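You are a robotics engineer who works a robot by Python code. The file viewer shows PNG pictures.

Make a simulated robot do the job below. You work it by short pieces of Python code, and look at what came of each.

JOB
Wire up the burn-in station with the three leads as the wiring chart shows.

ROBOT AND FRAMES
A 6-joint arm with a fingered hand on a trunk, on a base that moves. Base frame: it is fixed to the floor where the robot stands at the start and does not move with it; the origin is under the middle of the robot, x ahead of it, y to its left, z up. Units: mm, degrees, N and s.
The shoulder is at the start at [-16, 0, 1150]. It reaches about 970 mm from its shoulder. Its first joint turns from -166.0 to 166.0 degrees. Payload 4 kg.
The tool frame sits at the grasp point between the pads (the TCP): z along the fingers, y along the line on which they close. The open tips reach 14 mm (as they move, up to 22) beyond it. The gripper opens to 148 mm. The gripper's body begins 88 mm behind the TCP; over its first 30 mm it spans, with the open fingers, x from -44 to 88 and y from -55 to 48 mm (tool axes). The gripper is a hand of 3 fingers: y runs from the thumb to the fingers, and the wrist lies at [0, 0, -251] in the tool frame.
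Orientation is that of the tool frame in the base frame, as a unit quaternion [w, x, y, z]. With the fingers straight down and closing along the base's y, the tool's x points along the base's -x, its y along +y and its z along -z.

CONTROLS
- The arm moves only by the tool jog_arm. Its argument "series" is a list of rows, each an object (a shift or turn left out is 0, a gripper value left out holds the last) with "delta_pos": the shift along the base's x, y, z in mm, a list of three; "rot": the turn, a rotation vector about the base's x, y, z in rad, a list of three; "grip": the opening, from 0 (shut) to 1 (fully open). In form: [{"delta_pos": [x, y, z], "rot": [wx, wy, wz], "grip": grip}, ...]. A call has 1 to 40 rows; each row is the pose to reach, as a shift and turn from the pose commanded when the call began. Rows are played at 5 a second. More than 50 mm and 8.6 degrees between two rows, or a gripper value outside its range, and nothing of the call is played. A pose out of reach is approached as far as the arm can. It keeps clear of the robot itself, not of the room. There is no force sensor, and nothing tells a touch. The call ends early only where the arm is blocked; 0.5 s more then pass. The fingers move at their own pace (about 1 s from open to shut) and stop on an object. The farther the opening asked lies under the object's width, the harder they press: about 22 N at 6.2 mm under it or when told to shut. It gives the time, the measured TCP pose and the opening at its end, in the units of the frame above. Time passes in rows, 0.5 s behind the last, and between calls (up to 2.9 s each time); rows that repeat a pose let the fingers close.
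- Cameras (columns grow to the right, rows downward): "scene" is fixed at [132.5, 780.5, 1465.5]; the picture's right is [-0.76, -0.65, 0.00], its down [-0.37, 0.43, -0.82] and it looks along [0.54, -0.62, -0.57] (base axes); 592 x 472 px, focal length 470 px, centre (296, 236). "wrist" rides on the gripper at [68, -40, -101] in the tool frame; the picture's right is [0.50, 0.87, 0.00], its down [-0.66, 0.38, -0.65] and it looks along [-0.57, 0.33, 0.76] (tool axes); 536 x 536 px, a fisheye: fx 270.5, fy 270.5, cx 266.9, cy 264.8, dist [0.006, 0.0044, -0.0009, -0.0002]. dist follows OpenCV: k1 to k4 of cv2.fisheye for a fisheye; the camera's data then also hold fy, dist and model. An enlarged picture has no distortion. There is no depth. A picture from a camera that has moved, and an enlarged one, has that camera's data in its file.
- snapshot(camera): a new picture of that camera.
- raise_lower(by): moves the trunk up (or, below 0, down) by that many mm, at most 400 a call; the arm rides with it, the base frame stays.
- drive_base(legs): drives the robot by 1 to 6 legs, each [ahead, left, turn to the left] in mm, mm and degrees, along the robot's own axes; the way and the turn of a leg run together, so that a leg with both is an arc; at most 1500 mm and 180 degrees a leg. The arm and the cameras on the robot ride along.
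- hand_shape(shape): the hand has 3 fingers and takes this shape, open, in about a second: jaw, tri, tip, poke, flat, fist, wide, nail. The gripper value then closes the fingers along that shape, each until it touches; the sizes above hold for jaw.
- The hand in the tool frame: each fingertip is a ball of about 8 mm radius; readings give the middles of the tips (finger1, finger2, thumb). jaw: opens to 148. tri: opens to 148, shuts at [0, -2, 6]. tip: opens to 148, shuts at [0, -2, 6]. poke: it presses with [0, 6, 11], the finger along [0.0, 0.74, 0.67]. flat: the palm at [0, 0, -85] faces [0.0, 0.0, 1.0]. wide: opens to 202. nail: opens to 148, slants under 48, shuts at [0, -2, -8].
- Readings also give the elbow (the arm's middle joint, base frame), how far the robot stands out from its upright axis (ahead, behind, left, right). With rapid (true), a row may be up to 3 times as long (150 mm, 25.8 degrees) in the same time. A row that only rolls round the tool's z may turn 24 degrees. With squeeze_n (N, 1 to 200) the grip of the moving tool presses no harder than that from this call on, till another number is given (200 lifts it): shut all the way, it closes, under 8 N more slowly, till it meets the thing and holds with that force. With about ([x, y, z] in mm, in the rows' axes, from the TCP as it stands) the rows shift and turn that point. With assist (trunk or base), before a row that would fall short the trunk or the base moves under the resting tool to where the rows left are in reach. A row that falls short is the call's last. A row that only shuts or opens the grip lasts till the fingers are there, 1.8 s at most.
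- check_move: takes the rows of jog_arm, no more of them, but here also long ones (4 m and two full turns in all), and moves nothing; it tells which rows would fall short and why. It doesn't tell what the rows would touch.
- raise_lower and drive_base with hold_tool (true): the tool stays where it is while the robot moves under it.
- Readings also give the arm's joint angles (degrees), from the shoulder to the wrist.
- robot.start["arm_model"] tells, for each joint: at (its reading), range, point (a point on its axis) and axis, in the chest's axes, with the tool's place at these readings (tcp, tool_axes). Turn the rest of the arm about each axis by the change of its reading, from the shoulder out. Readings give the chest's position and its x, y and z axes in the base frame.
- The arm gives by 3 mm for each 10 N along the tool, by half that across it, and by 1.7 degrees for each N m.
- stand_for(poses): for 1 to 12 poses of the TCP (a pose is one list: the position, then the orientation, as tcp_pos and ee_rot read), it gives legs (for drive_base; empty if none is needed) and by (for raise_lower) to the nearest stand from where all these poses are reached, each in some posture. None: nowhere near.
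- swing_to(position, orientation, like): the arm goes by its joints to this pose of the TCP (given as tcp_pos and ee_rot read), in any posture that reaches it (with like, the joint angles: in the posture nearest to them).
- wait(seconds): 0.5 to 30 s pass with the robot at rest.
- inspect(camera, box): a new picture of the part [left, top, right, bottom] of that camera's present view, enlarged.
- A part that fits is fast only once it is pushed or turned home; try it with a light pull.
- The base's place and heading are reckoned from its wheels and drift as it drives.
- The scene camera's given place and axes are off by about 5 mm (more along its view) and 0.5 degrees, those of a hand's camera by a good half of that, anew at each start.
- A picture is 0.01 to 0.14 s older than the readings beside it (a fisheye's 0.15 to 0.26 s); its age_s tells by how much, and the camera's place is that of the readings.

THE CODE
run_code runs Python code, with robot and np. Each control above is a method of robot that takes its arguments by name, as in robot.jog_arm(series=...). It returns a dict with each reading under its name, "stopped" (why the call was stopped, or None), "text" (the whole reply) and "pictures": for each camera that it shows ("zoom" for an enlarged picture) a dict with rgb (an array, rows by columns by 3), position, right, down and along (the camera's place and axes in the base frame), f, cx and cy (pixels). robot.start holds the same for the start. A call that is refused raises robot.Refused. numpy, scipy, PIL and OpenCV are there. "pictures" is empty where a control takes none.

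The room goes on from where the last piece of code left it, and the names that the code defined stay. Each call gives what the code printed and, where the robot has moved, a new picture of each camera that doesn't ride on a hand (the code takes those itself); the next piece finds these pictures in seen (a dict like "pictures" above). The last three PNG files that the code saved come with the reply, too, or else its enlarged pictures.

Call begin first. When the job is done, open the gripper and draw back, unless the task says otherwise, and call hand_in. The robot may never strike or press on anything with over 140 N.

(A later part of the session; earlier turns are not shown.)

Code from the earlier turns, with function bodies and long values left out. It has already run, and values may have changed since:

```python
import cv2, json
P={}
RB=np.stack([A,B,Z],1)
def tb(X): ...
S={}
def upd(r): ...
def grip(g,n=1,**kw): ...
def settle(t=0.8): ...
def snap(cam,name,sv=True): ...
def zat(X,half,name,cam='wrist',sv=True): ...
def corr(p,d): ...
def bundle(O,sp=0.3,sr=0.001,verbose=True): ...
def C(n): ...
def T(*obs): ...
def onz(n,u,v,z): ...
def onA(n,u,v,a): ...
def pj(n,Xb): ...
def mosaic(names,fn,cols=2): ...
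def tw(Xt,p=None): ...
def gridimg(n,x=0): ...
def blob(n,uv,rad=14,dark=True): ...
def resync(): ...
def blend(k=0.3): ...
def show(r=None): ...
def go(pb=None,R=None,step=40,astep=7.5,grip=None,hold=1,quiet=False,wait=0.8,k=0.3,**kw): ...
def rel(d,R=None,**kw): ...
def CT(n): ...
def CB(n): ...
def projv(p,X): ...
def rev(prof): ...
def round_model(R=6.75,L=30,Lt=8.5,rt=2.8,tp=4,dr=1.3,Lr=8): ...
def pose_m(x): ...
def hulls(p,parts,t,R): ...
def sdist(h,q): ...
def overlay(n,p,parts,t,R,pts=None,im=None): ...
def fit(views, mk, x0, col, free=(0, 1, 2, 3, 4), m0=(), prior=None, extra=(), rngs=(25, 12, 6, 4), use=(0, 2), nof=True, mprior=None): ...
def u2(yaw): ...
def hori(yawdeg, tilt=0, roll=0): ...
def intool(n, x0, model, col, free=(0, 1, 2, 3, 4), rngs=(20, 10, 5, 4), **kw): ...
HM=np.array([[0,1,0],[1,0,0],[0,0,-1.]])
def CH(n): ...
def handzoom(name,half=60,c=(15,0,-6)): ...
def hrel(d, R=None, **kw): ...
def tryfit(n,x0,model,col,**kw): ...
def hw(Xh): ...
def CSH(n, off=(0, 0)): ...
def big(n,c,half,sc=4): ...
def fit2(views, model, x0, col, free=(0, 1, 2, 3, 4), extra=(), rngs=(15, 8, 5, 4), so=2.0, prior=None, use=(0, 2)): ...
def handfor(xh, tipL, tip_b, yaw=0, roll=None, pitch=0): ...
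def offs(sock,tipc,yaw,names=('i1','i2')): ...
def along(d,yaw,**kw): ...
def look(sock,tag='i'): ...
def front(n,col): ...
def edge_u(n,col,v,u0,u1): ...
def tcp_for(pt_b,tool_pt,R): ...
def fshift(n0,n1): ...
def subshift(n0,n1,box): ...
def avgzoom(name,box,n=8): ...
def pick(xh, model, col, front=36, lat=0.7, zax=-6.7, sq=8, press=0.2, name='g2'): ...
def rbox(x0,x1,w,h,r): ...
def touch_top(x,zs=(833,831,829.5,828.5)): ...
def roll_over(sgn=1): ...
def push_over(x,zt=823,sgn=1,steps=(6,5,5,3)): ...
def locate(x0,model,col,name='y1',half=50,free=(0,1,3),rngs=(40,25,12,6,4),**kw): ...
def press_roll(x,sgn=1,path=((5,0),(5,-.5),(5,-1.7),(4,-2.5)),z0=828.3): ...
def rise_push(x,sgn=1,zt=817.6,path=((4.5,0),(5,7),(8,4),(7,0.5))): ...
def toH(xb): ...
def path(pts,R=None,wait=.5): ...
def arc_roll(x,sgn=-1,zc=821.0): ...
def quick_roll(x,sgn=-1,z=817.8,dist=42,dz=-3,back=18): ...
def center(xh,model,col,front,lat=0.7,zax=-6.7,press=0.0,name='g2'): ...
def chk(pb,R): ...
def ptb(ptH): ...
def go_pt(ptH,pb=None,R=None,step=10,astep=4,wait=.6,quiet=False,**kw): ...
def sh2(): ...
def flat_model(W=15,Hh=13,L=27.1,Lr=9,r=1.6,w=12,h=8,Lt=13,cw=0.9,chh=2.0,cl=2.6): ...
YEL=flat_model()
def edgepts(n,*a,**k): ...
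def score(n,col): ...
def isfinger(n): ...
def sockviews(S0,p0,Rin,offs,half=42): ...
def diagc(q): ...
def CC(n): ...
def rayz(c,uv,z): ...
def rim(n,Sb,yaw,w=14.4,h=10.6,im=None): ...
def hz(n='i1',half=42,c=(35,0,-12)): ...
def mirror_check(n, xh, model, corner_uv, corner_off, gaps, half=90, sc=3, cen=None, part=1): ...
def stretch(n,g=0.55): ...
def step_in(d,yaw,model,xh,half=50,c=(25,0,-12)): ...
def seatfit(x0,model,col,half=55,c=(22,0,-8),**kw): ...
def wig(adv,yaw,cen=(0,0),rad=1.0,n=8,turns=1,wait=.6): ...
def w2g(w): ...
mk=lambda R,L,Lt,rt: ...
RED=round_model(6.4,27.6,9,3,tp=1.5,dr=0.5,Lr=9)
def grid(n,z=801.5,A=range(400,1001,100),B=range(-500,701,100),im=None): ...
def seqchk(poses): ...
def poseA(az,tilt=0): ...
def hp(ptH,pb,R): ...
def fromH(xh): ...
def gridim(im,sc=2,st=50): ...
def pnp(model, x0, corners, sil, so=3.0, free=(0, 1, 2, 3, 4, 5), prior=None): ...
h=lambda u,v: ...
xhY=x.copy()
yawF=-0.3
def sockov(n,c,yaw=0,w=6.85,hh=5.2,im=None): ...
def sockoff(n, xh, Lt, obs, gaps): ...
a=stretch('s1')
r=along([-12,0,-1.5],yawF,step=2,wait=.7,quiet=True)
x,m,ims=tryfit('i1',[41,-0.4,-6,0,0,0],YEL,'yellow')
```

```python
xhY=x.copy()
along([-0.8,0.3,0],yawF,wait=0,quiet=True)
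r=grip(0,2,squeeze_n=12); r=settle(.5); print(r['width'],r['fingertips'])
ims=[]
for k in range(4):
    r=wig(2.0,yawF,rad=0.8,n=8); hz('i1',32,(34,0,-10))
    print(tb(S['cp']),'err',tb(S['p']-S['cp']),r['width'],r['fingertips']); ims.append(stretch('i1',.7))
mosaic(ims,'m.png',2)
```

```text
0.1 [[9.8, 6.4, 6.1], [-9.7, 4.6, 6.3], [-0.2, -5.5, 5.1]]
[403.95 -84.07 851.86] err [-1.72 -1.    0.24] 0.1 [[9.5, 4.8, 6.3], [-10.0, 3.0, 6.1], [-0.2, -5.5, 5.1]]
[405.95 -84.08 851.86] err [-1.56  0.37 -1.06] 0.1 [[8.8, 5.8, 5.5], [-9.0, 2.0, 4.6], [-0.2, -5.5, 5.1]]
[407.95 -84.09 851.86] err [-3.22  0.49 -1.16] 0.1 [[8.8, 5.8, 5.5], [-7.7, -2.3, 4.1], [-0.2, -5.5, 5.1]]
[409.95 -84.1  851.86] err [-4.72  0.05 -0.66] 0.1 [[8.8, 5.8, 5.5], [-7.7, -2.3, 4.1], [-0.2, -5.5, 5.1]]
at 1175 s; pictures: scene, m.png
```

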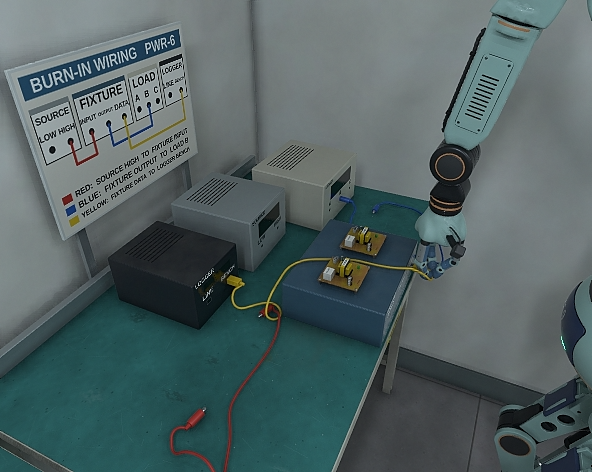

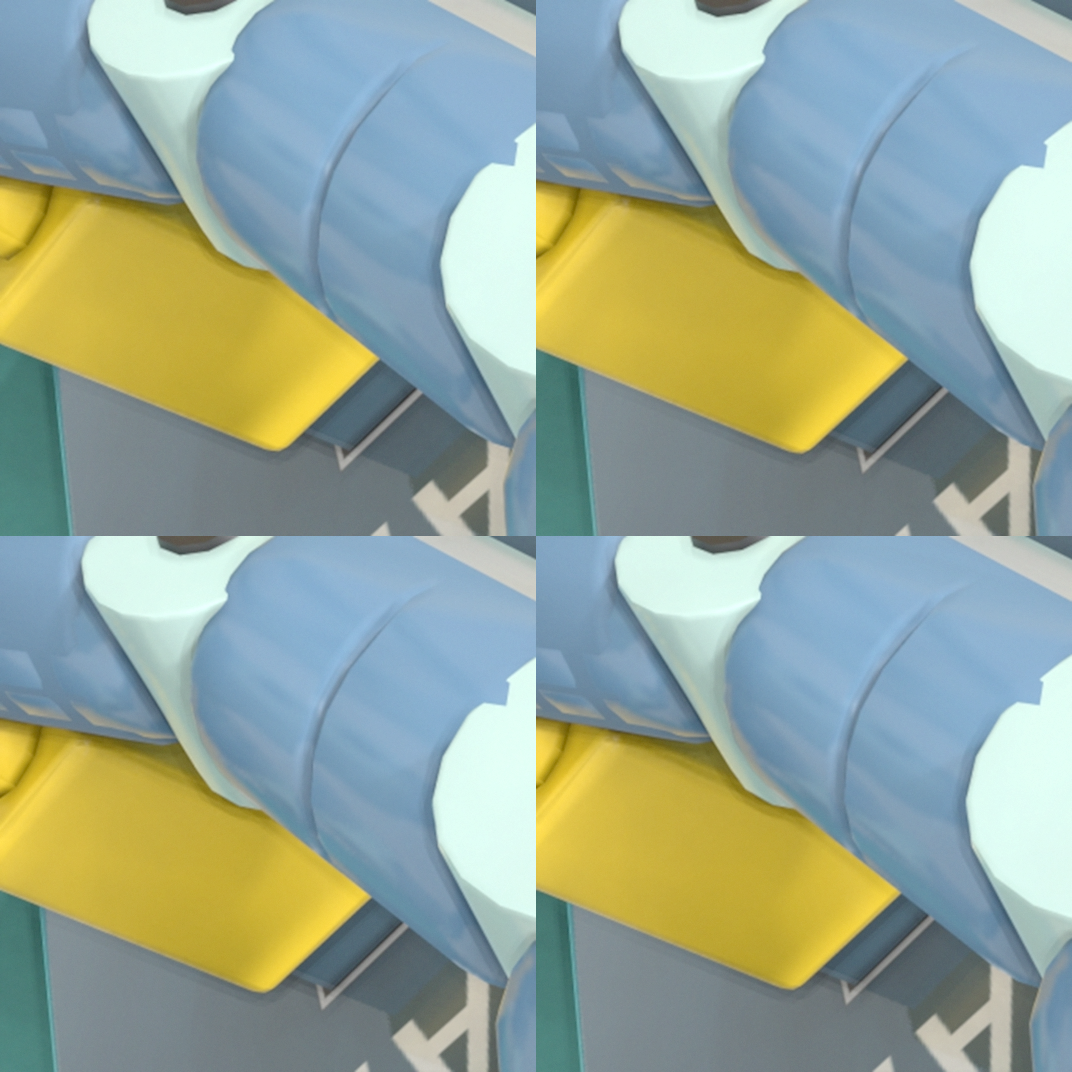

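```python
ims=[]
for k in range(4):
    r=wig(1.5,yawF,rad=1.0,n=8); hz('i1',32,(34,0,-10)); e=tb(S['p']-S['cp'])
    print(tb(S['cp']),'err',e,r['width'],r['fingertips']); ims.append(stretch('i1',.7))
    if e[0]<-8: break
mosaic(ims,'m.png',2)
```

```text
[411.45 -84.11 851.86] err [-5.66  0.21 -0.96] 0.1 [[8.8, 5.8, 5.5], [-8.3, -2.1, 4.0], [-0.2, -5.5, 5.1]]
[412.95 -84.12 851.86] err [-5.81  0.56 -1.16] 0.1 [[9.3, 4.5, 5.9], [-8.2, -2.4, 4.3], [0.5, -6.3, 7.9]]
[414.45 -84.13 851.86] err [-6.58  2.02 -1.86] 0.1 [[9.3, 4.5, 5.9], [-8.2, -2.4, 4.3], [0.5, -6.3, 7.9]]
[415.95 -84.13 851.86] err [-6.97  1.19 -1.36] 0.1 [[9.3, 4.5, 5.9], [-8.1, -4.1, 3.8], [0.5, -6.3, 7.9]]
at 1186 s; pictures: scene, m.png
```

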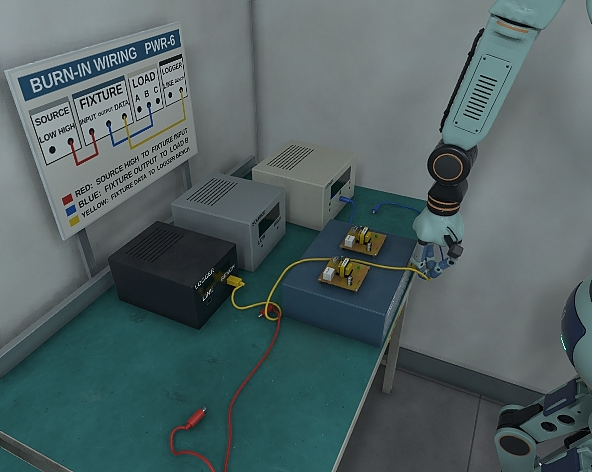

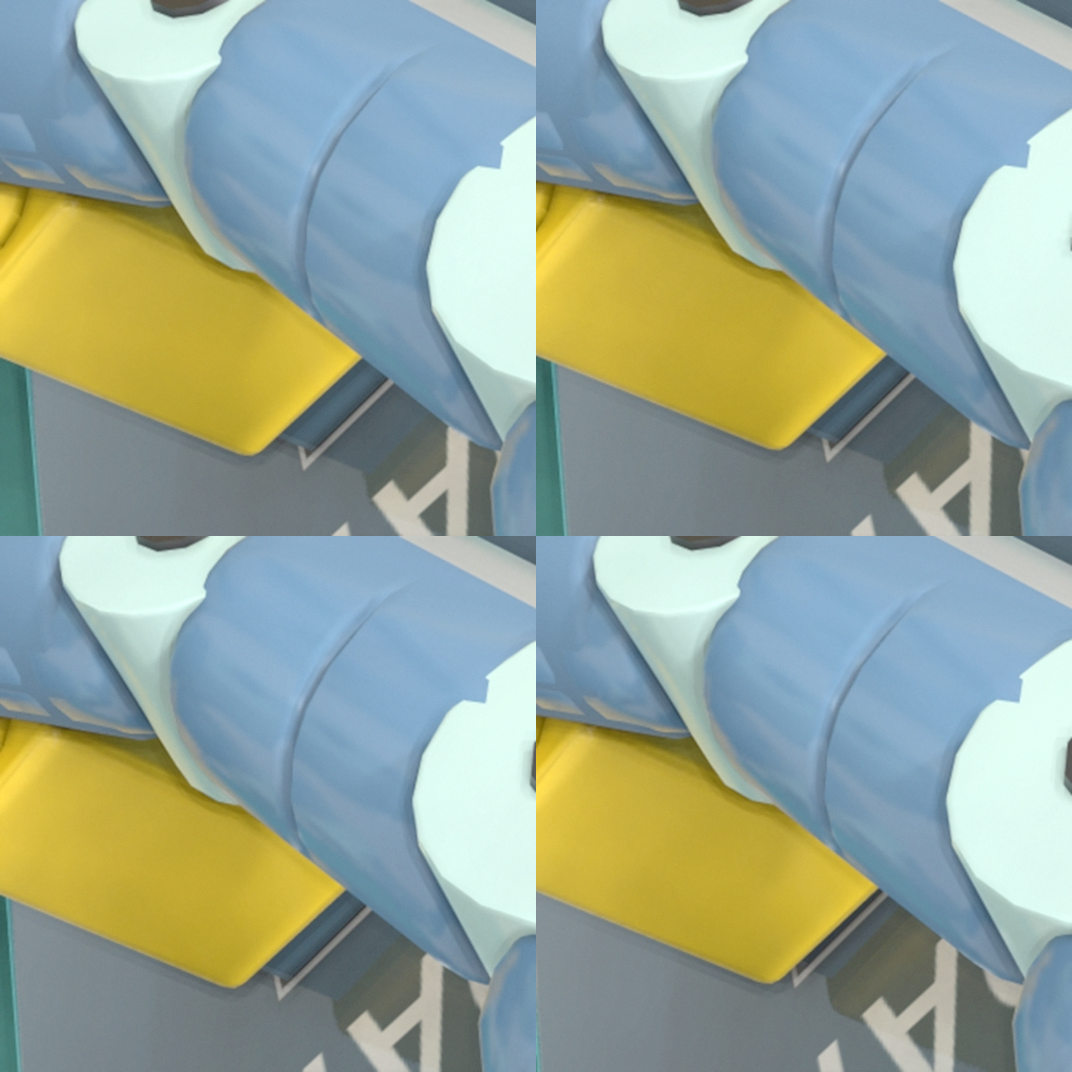

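```python
ims=[]
for k,(adv,cen) in enumerate([(0.3,(0.7,-0.5)),(0.8,(0,0)),(0.8,(0,0))]):
    r=wig(adv,yawF,cen=cen,rad=1.0,n=8); hz('i1',32,(34,0,-10)); e=tb(S['p']-S['cp'])
    print(tb(S['cp']),'err',e,r['width'],r['fingertips']); ims.append(stretch('i1',.7))
    if e[0]<-8.5: break
mosaic(ims,'m.png',3)
```

```text
[416.26 -83.43 851.36] err [-4.07 -0.32 -0.96] 0.1 [[9.3, 4.5, 5.9], [-8.1, -4.1, 3.8], [0.5, -6.3, 7.9]]
[417.06 -83.44 851.36] err [-4.45  0.08 -1.36] 0.1 [[9.3, 4.5, 5.9], [-8.1, -4.1, 3.8], [0.5, -6.3, 7.9]]
[417.86 -83.44 851.36] err [-5.08 -0.07 -1.36] 0.1 [[9.3, 4.5, 5.9], [-8.1, -4.1, 3.8], [0.5, -6.3, 7.9]]
at 1194 s; pictures: scene, m.png
```

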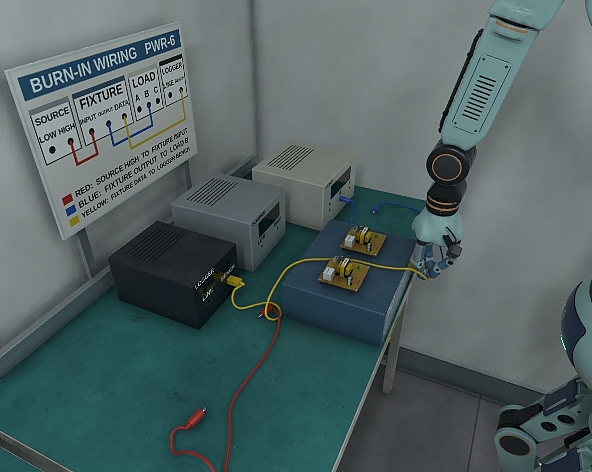

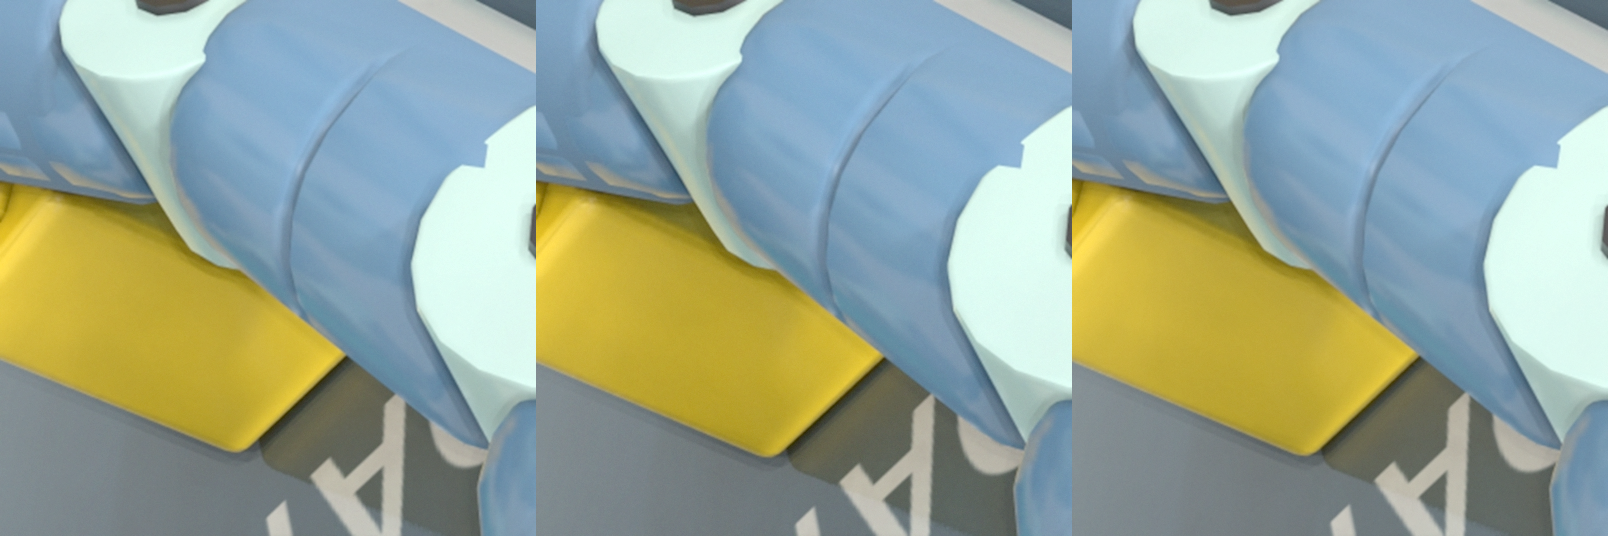

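```python
r=along([-10,0,0],yawF,step=2,wait=0,quiet=True)
r=grip(20/148,2); settle(.6); print(S['r']['fingertips'])
hz('i1',50,(28,0,-10)); a=stretch('i1')
r=along([-2,0,30],yawF,step=5,wait=.5,quiet=True)
zat([430,-70,865],25,'s1','scene',False); b=stretch('s1')
r=along([-10,0,45],yawF,step=10,wait=.6,quiet=True)
zat([430,-70,865],25,'s1','scene',False)
mosaic([a,b,stretch('s1')],'m.png',3)
```

```text
[[15.3, 8.4, 4.7], [-15.8, 8.6, 6.0], [0.1, -17.6, 4.4]]
at 1201 s; pictures: scene, m.png
```

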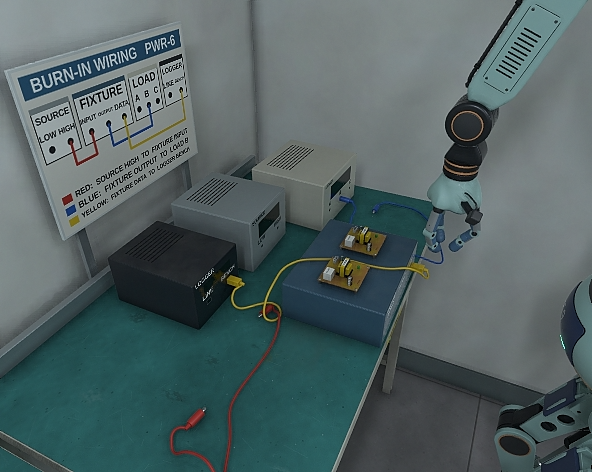

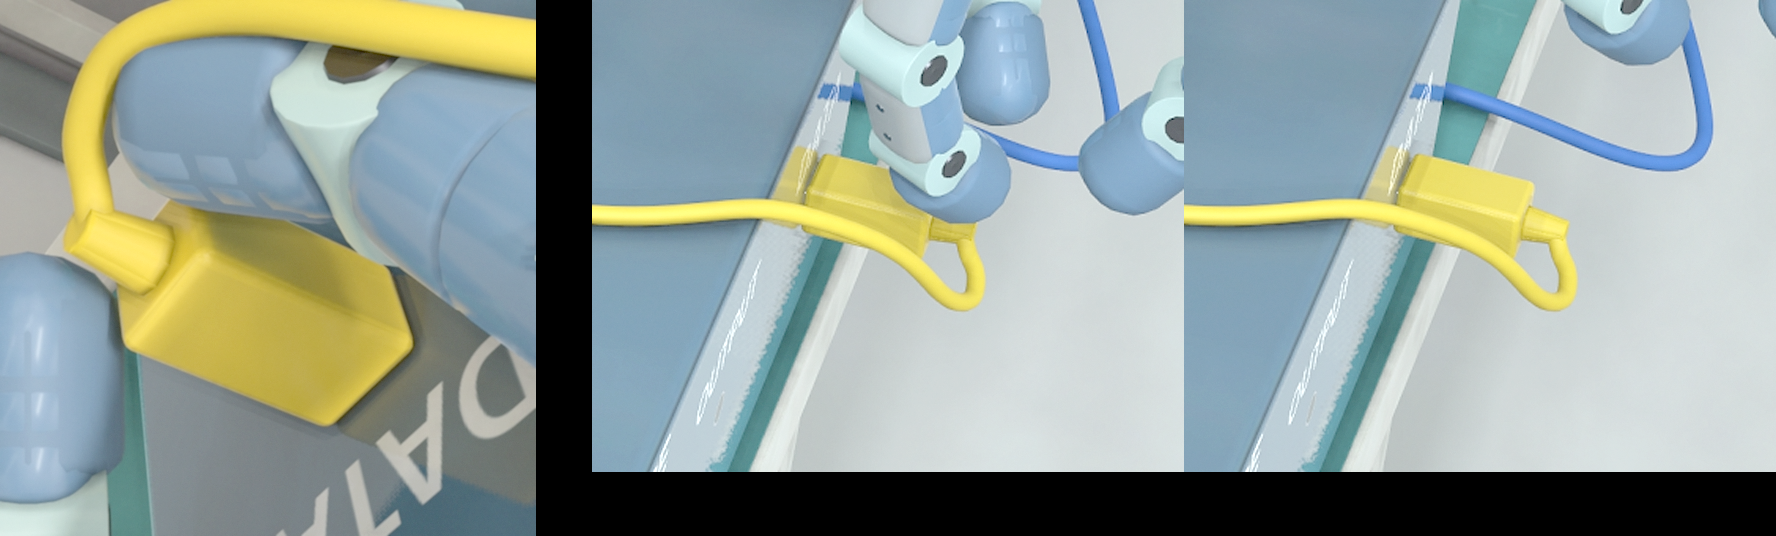

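```python
go([450,0,1010],hori(0),wait=0,quiet=True)
go([640,190,960],hori(-20),wait=.8)
zat([665,135,825],60,'y1',sv=False); zat([660,140,825],30,'s1','scene',False); snap('wrist','w',False)
mosaic([stretch('y1'),P['s1']['rgb'],stretch('w')],'m.png',3)
```

```text
t 1205.3 tcp [638.98 190.56 960.4 ] err [-1.02  0.56  0.4 ] rot err [ 0.1  -0.2   0.03] y [ 0.94 -0.34  0.  ] z [ 0.  0. -1.] w 22.7 stop None J [-22.1, 46.0, 0.0, 69.3, -2.6, 59.1, 43.4]
at 1205 s; pictures: scene, m.png
```

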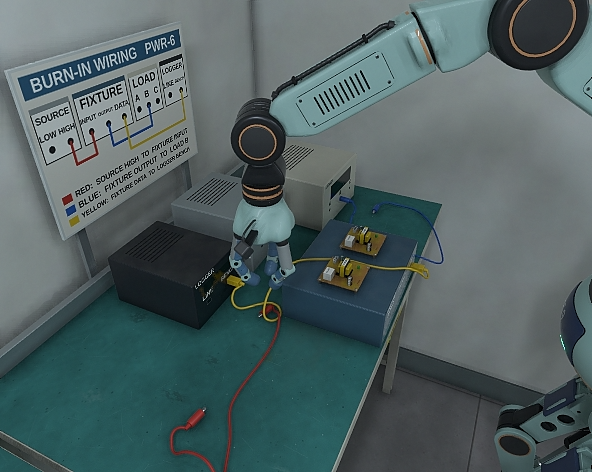

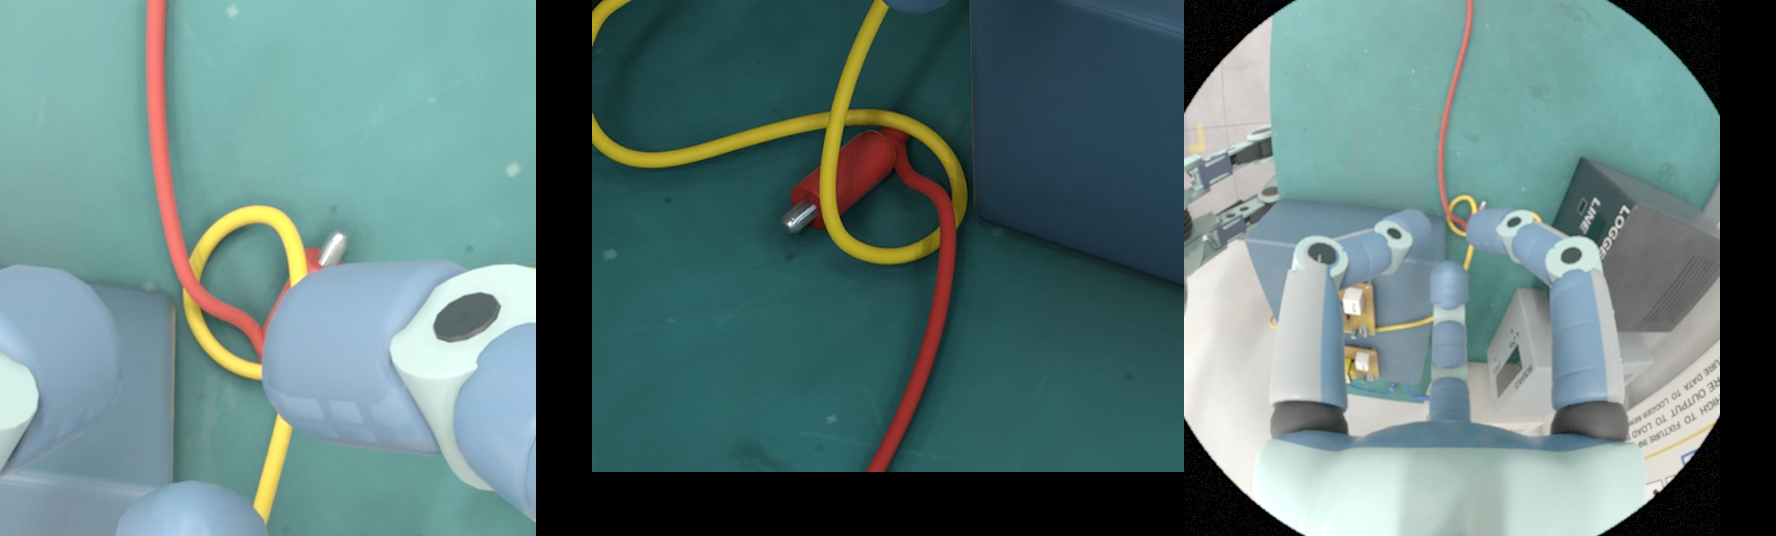

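```python
zat([645,175,815],75,'y1',sv=False)
go([545,195,920],hori(-20),wait=.8,quiet=True); zat([645,175,815],75,'y2',sv=False)
def cmask(n,col):
    im=P[n]['rgb'].astype(float); r,g,b=im[...,0],im[...,1],im[...,2]
    if col=='red': return (r>1.45*g)&(r>1.45*b)&(r>35)
    if col=='yellow': return (r>1.6*b)&(g>1.4*b)&(r>50)&(r<1.5*g)&(r>0.9*g)
    if col=='blue': return (b>1.8*r)&(b>1.35*g)&(b>50)
def cord3d(names,col,bs,arange,zrange):
    D={n:cv2.distanceTransform(cmask(n,col).astype(np.uint8),cv2.DIST_L2,5) for n in names}; out=[]
    for b in bs:
        A,Zz=np.meshgrid(np.arange(*arange,.5),np.arange(*zrange,.5)); W=np.c_[A.ravel(),np.full(A.size,b),Zz.ravel()]; sc=np.ones(len(W))
        for n in names:
            uv=projv(CB(n),W); u=np.clip(uv[:,0].round().astype(int),0,D[n].shape[1]-1); v=np.clip(uv[:,1].round().astype(int),0,D[n].shape[0]-1); sc*=D[n][v,u]
        if sc.max()>0: k=sc>=.8*sc.max(); out.append(W[k].mean(0))
    return np.array(out)
print(cord3d(['y1','y2'],'red',range(130,250,10),(600,665),(800,850)))
mosaic([stretch('y1'),stretch('y2')],'m.png',2)
```

```text
[[638.25 160.   802.75]
 [634.69 170.   808.46]
 [632.88 180.   807.92]
 [631.44 190.   807.25]
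 [630.5  200.   806.75]
 [629.92 210.   806.08]
 [629.7  220.   805.85]
 [629.64 230.   806.14]
 [630.   240.   805.75]]
at 1207 s; pictures: scene, m.png
```

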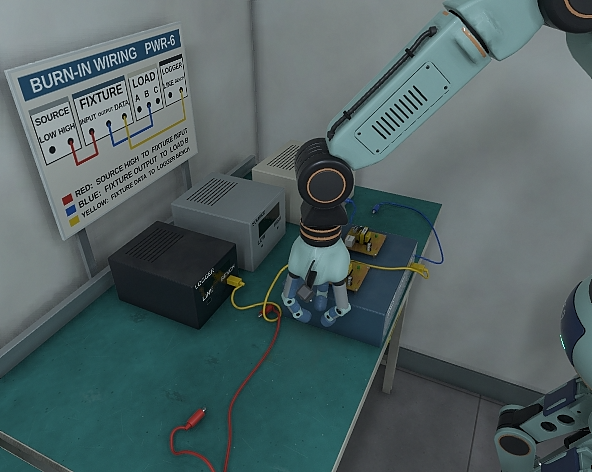

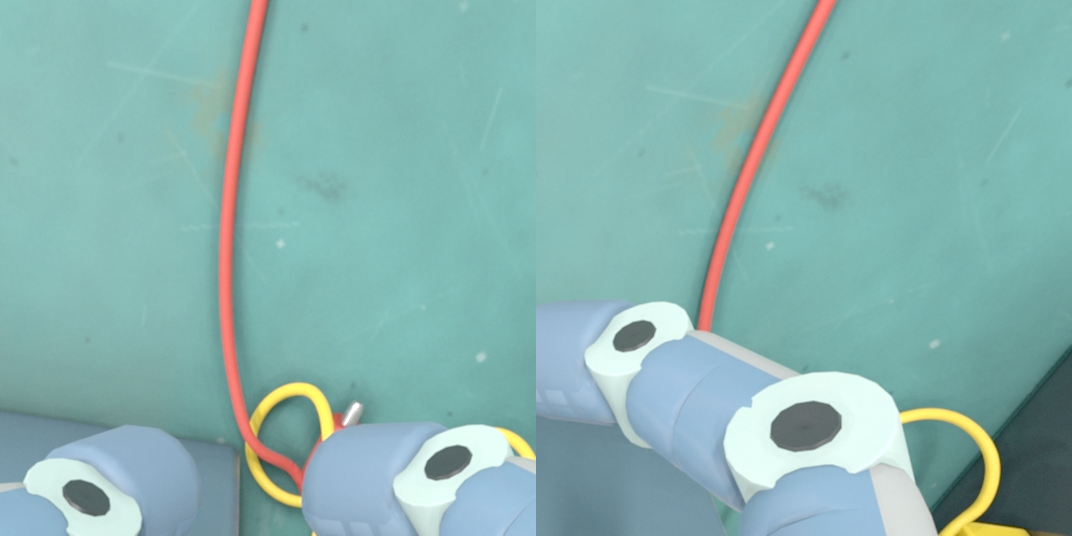

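```python
go([545,250,950],hori(-50),wait=0,quiet=True)
r=upd(robot.drive_base(legs=[[80,0,0]])); print(r['stopped'],r['robot x, y, heading']); settle(.8); resync(); print(tb(S['cp']))
snap('scene','s',False); fA=onz('s',203,412,808); rA=onz('s',191,422,808); hd=np.degrees(np.arctan2(*(fA-rA)[[1,0]])); print(fA,hd)
tp=fA-25*u2(np.radians(hd))
go([tp[0],tp[1],866],hori(hd),grip=28/148,wait=.8)
handzoom('g1',75,c=(10,0,-58)); zat(fA,30,'s1','scene',False)
x,m,ims=tryfit('g1',[25,0,-58,0,0,0],RED,'red',free=(0,1,3),rngs=(50,25,12,6,4))
mosaic([stretch('g1')]+ims+[P['s1']['rgb']],'m.png',3)
```

```text
None [154.9, -8.9, 16.3]
[626.44 251.68 949.8 ]
[662.33 368.02 808.  ] -106.63605975294203
t 1214.1 tcp [668.58 392.1  866.  ] err [-0.91  0.14  0.  ] rot err [ 0.08 -0.14  0.29] y [-0.28 -0.96 -0.  ] z [ 0.  0. -1.] w 30.1 stop None J [-39.1, 66.5, 0.0, 45.4, -4.2, 63.5, 147.5]
fit pos [ 21.76   2.98 -58.  ] ypr [7.81 0.   0.  ] m [] n [72] mad 0.41 sd [0.1  0.08 0.28]
at 1214 s; pictures: scene, m.png
```

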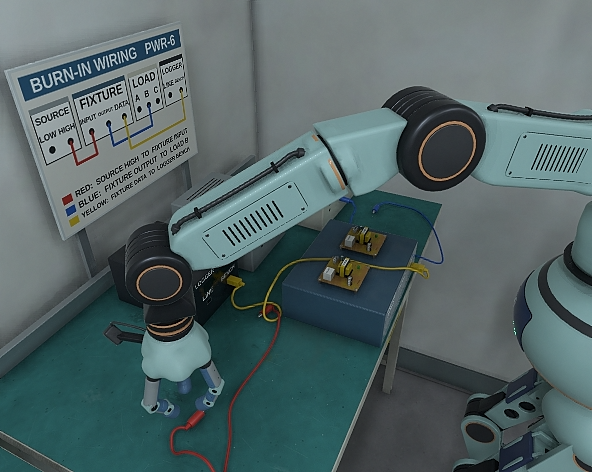

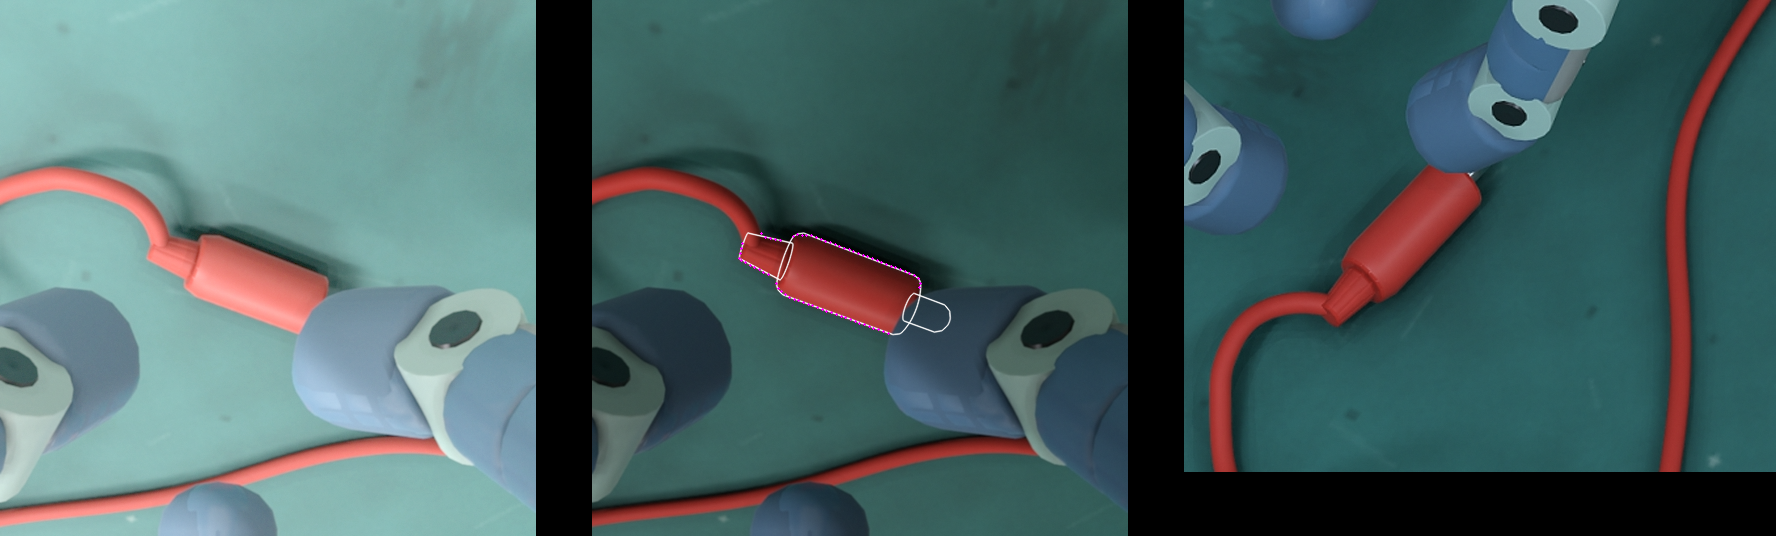

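```python
grip(27/148,1)
xh,ims=center(x,RED,'red',26,lat=0.0,zax=-6.9)
handzoom('g2',50,c=(18,0,-6)); x,m,im3=tryfit('g2',[26,0,-6.9,0,0,0],RED,'red',free=(0,1,2,3)); ims=im3
for w in [16,10,4]:
    r=grip(w/148,2,squeeze_n=6); r=settle(.5); print(w,r['width'],r['fingertips'],tb(S['p']))
    handzoom('g2',50,c=(18,0,-6)); ims.append(stretch('g2'))
mosaic(ims,'m.png',2)
```

```text
fit pos [24.89  1.25 -8.75] ypr [-0.18  0.    0.  ] m [] n [107] mad 0.36 sd [0.12 0.15 0.22 0.16]
t 1221.9 tcp [670.67 396.5  814.6 ] err [-0.61 -0.44 -0.94] rot err [-0.11  0.02  0.08] y [-0.15 -0.99  0.  ] z [-0. -0. -1.] w 27.4 stop None J [-38.9, 73.4, 0.0, 39.5, -4.1, 62.7, 139.7]
fit pos [26.3   2.32 -7.32] ypr [-0.25  0.    0.  ] m [] n [132] mad 0.51 sd [0.1  0.12 0.18 0.13]
16 14.9 [[12.9, 7.1, 5.2], [-12.4, 7.0, 5.6], [1.0, -14.4, 4.9]] [670.67 396.5  814.8 ]
10 14.2 [[11.5, 6.9, 5.1], [-12.2, 7.0, 5.0], [-0.2, -11.5, 4.8]] [670.67 396.5  814.7 ]
4 14.2 [[11.5, 6.9, 5.1], [-12.2, 7.0, 5.0], [-0.2, -11.5, 4.8]] [670.67 396.5  814.7 ]
at 1226 s; pictures: scene, m.png
```

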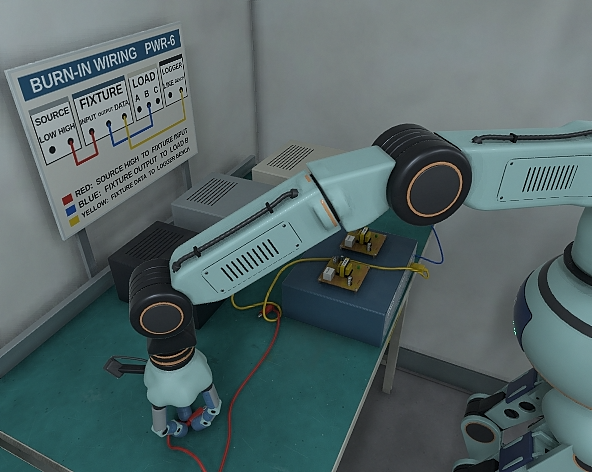

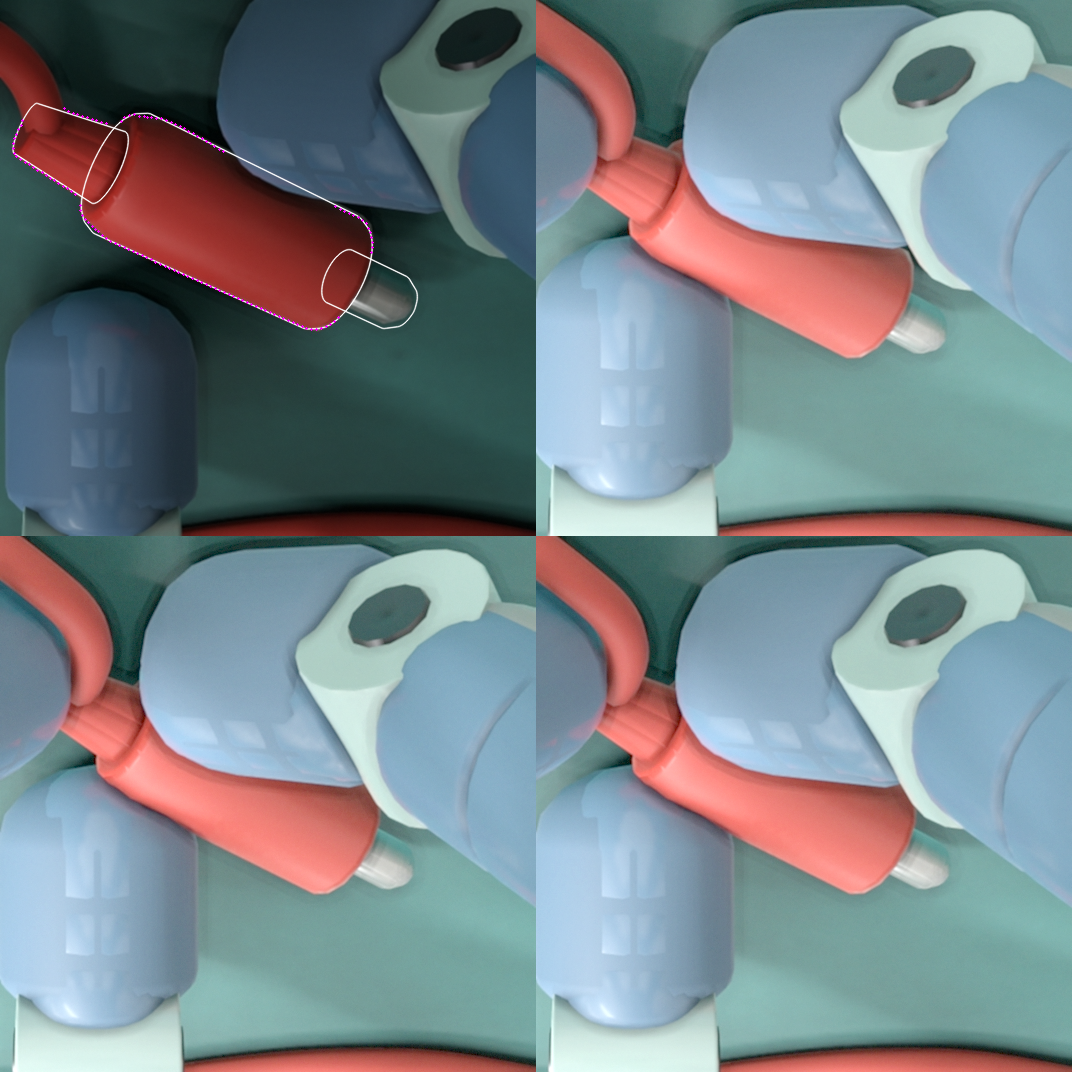

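```python
ims=[]
r=rel([0,0,8],step=2,wait=.5,quiet=True)
for k in range(3):
    print(r['clock'],r['width'],r['fingertips']); hz('i1',50,(18,0,-6)); ims.append(stretch('i1')); r=settle(4)
mosaic(ims,'m.png',3)
```

```text
1227.5 14.2 [[11.5, 6.9, 5.1], [-12.2, 7.0, 5.0], [-0.2, -11.5, 4.8]]
1231.5 14.2 [[11.5, 6.9, 5.1], [-12.2, 7.0, 5.0], [-0.2, -11.5, 4.8]]
1235.5 14.2 [[11.5, 6.9, 5.1], [-12.2, 7.0, 5.0], [-0.2, -11.5, 4.8]]
at 1240 s; pictures: scene, m.png
```

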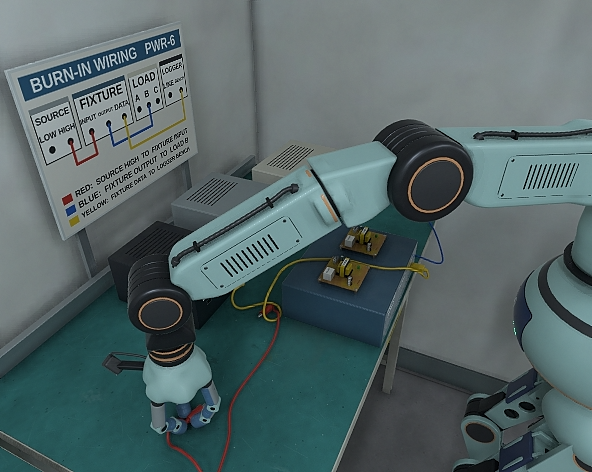

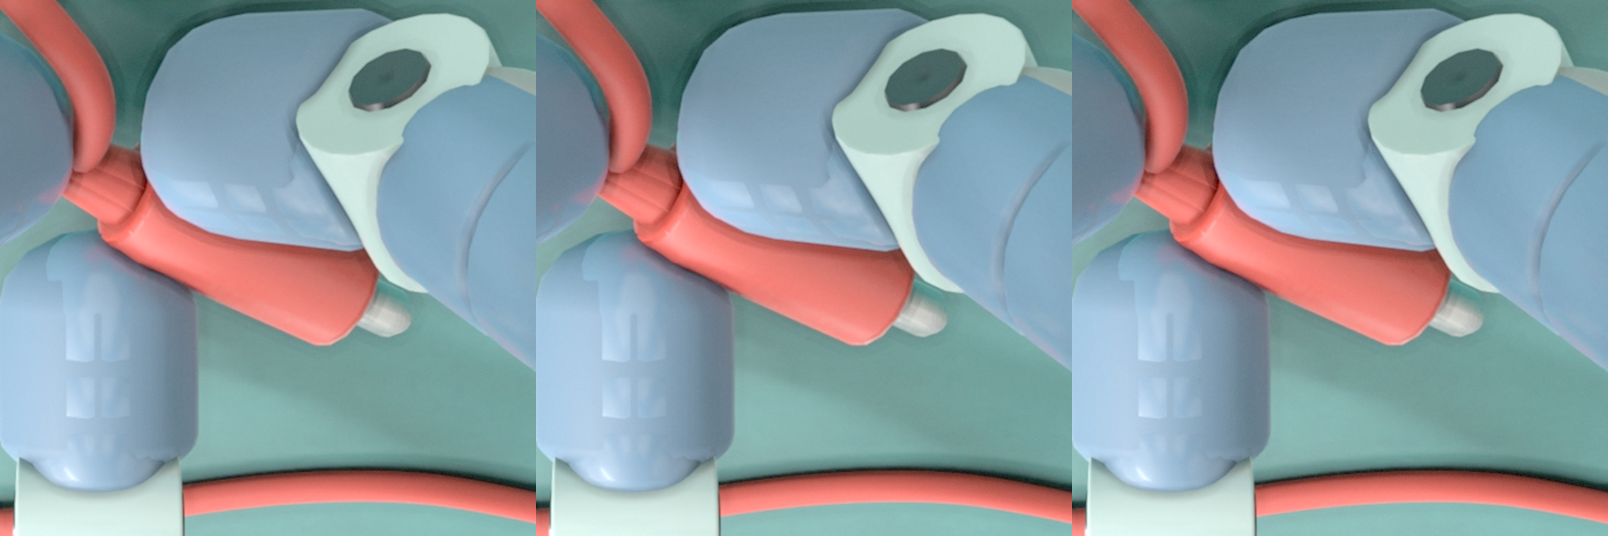

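```python
r=rel([0,0,-8.2],step=2,wait=.5,quiet=True); ims=[]
for sq in [9,12]:
    r=grip(0,2,squeeze_n=sq); r=settle(1.0); print(sq,r['width'],r['fingertips'],tb(S['p']))
    hz('i1',50,(22,0,-6)); ims.append(stretch('i1'))
mosaic(ims,'m.png',2)
```

```text
9 14.0 [[10.2, 5.3, 5.0], [-11.5, 5.3, 3.3], [-0.2, -11.5, 4.8]] [670.78 396.15 815.7 ]
12 12.1 [[10.2, 5.3, 5.0], [-11.5, 5.3, 3.3], [-0.2, -11.2, 5.1]] [670.81 396.25 815.8 ]
at 1245 s; pictures: scene, m.png
```

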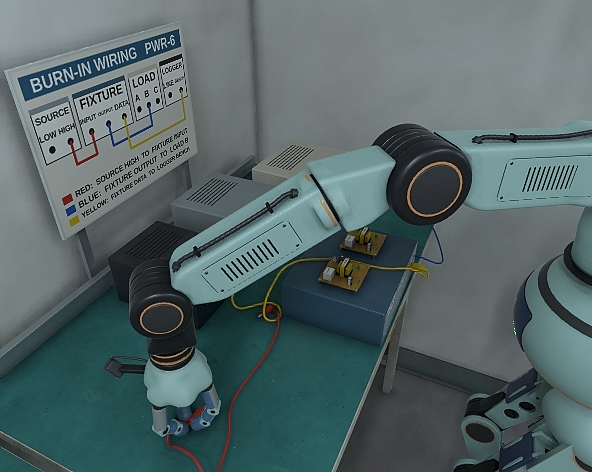

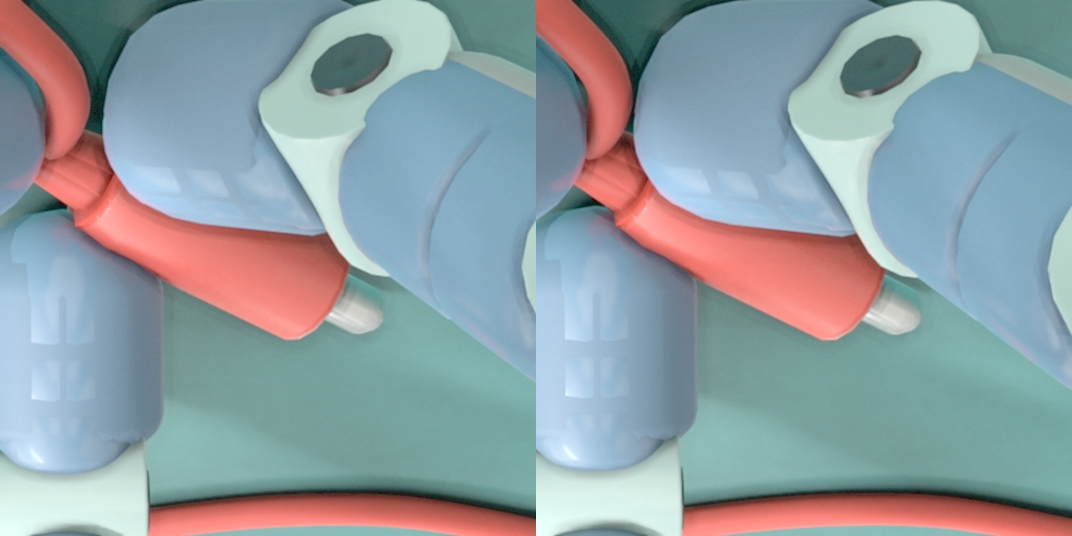

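```python
grip(24/148,2); settle(.5)
handzoom('g2',50,c=(18,0,-6)); x,m,im3=tryfit('g2',[28,0,-6.9,0,0,0],RED,'red',free=(0,1,2,3))
hrel([x[0]-27,x[1]-0.5,0],wait=.5,quiet=True)
for w in [16,8]:
    r=grip(w/148,2,squeeze_n=6); r=settle(.5); print(w,r['width'],r['fingertips'],tb(S['p']))
r=rel([0,0,10],step=2,wait=.5,quiet=True); r=rel([0,0,25],step=5,wait=.7,quiet=True); print(r['width'],r['fingertips'])
hz('i1',44,(20,0,-8)); zat(tb(S['p'])+[0,-15,-8],14,'s1','scene',False)
mosaic([gridim(stretch('i1'))],'m.png',1); mosaic([gridim(stretch('s1'))],'m2.png',1)
```

```text
fit pos [29.86  0.89 -7.91] ypr [-2.1  0.   0. ] m [] n [120] mad 0.26 sd [0.11 0.13 0.19 0.12]
16 18.9 [[11.3, 5.9, 2.4], [-10.8, 5.4, 3.1], [-0.2, -13.1, 4.1]] [671.   394.01 813.1 ]
8 18.9 [[11.3, 5.9, 2.4], [-10.8, 5.4, 3.1], [-0.2, -13.1, 4.1]] [671.   394.01 813.1 ]
18.7 [[10.8, 4.8, 2.7], [-10.8, 5.4, 3.1], [0.6, -11.6, 3.6]]
at 1254 s; pictures: scene, m.png, m2.png
```

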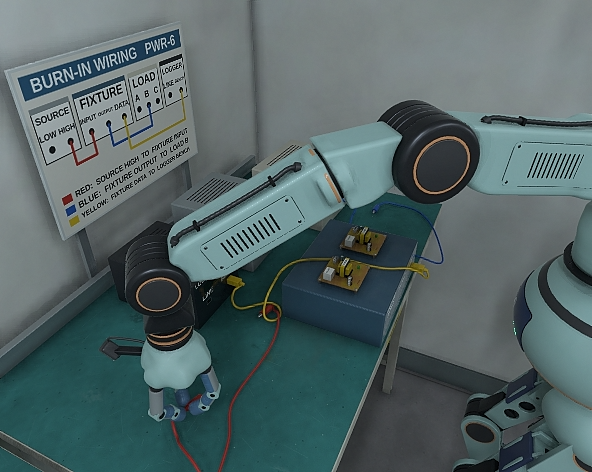

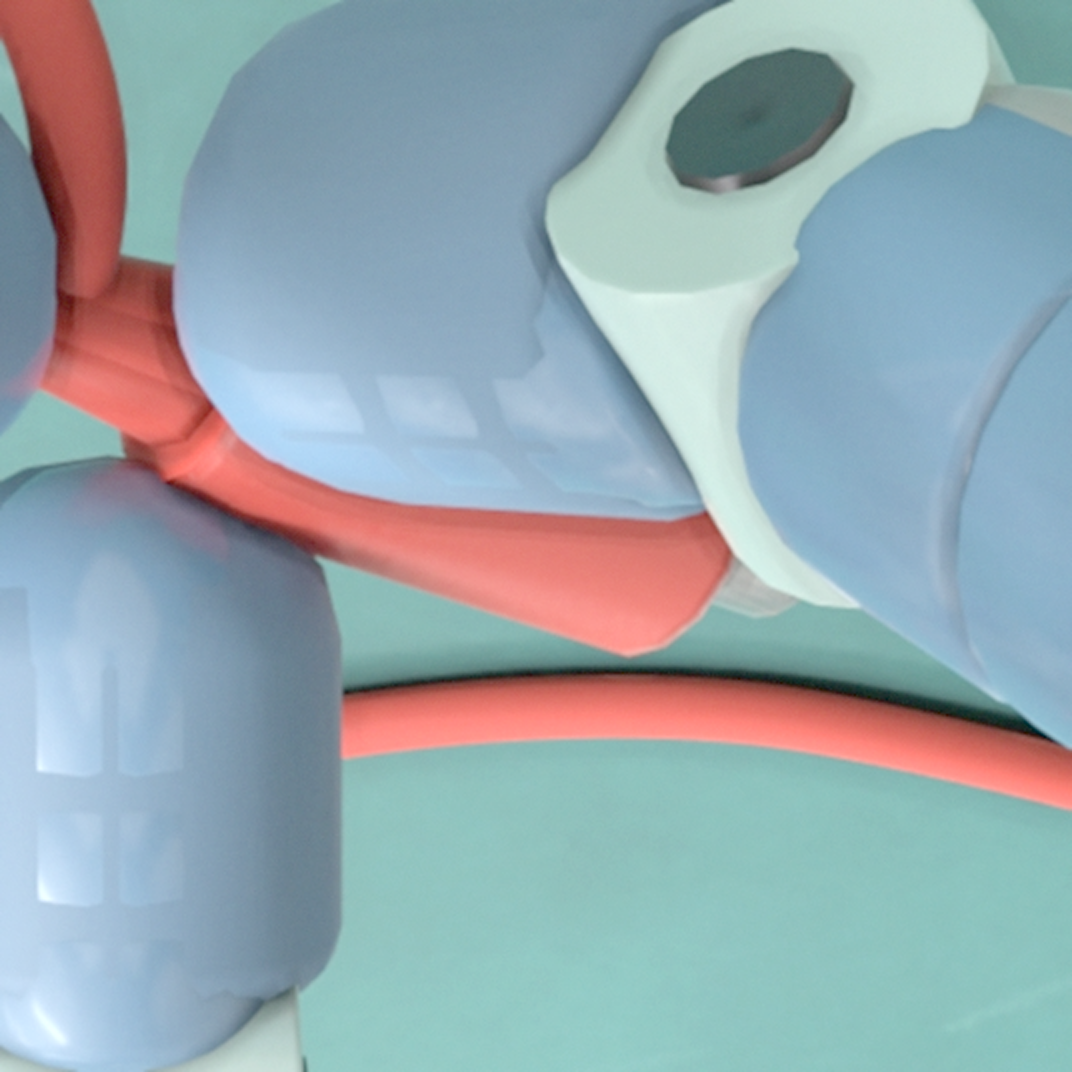

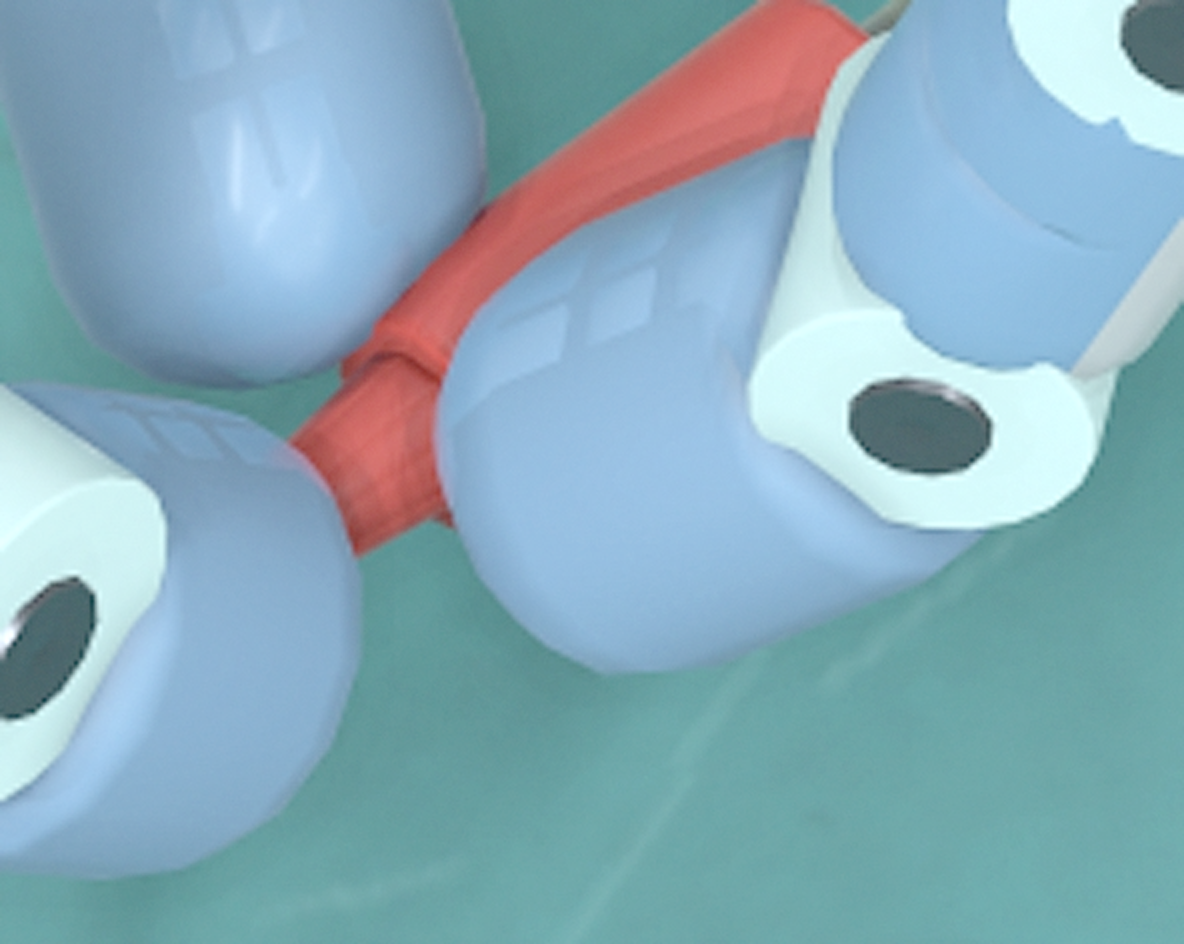

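```python
rel([0,0,-30],step=6,wait=0,quiet=True); rel([0,0,-4.2],step=2,wait=.5)
grip(27/148,2); settle(.5)
handzoom('g2',50,c=(18,0,-6)); x,m,im3=tryfit('g2',[28,0,-7.3,0,0,0],RED,'red',free=(0,1,2,3))
cur=np.degrees(np.arctan2(*(RB.T@S['cR'])[[1,0],1]))
xw=fromH(x); Rg=hori(np.degrees(xw[3])); pg=xw[:3]-RB.T@Rg@HM@[26.3,0.6,-7.2]; print(pg,tb(S['cp']))
go(pg,Rg,wait=.6,k=0)
handzoom('g2',50,c=(18,0,-6)); x,m,ims=tryfit('g2',[26.3,0.6,-7.3,0,0,0],RED,'red',free=(0,1,2,3))
for w in [20,16,10]:
    r=grip(w/148,2,squeeze_n=6); r=settle(.5); print(w,r['width'],r['fingertips'],tb(S['p']))
    handzoom('g2',50,c=(18,0,-6)); ims.append(stretch('g2'))
mosaic(ims,'m.png',2)
```

```text
t 1256.8 tcp [671.04 393.79 816.1 ] err [-0.19 -0.26 -0.04] rot err [-0.11  0.02  0.08] y [-0.15 -0.99  0.  ] z [-0. -0. -1.] w 18.7 stop None J [-38.8, 72.9, 0.0, 40.6, -4.2, 62.2, 139.7]
fit pos [30.37  0.72 -8.1 ] ypr [-0.06  0.    0.  ] m [] n [135] mad 0.25 sd [0.11 0.12 0.18 0.11]
[670.75 390.01 815.23] [671.23 394.05 816.14]
t 1260.1 tcp [668.93 389.71 814.3 ] err [-1.82 -0.29 -0.93] rot err [-0.11  0.02  0.14] y [-0.15 -0.99  0.  ] z [-0. -0. -1.] w 27.7 stop None J [-38.5, 72.0, 0.0, 42.6, -4.2, 61.1, 139.5]
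fit pos [25.97  0.8  -7.57] ypr [-0.39  0.    0.  ] m [] n [131] mad 0.62 sd [0.12 0.14 0.2  0.14]
20 21.4 [[11.5, 5.7, 3.4], [-12.1, 6.0, 3.8], [0.0, -16.6, 3.4]] [668.96 389.81 814.5 ]
16 18.9 [[11.5, 5.7, 3.4], [-11.7, 5.9, 3.7], [-0.1, -14.9, 5.3]] [668.89 389.93 814.8 ]
10 16.1 [[10.7, 6.0, 4.6], [-10.7, 4.9, 4.1], [-0.1, -14.9, 5.3]] [670.87 390.3  816.8 ]
at 1265 s; pictures: scene, m.png
```

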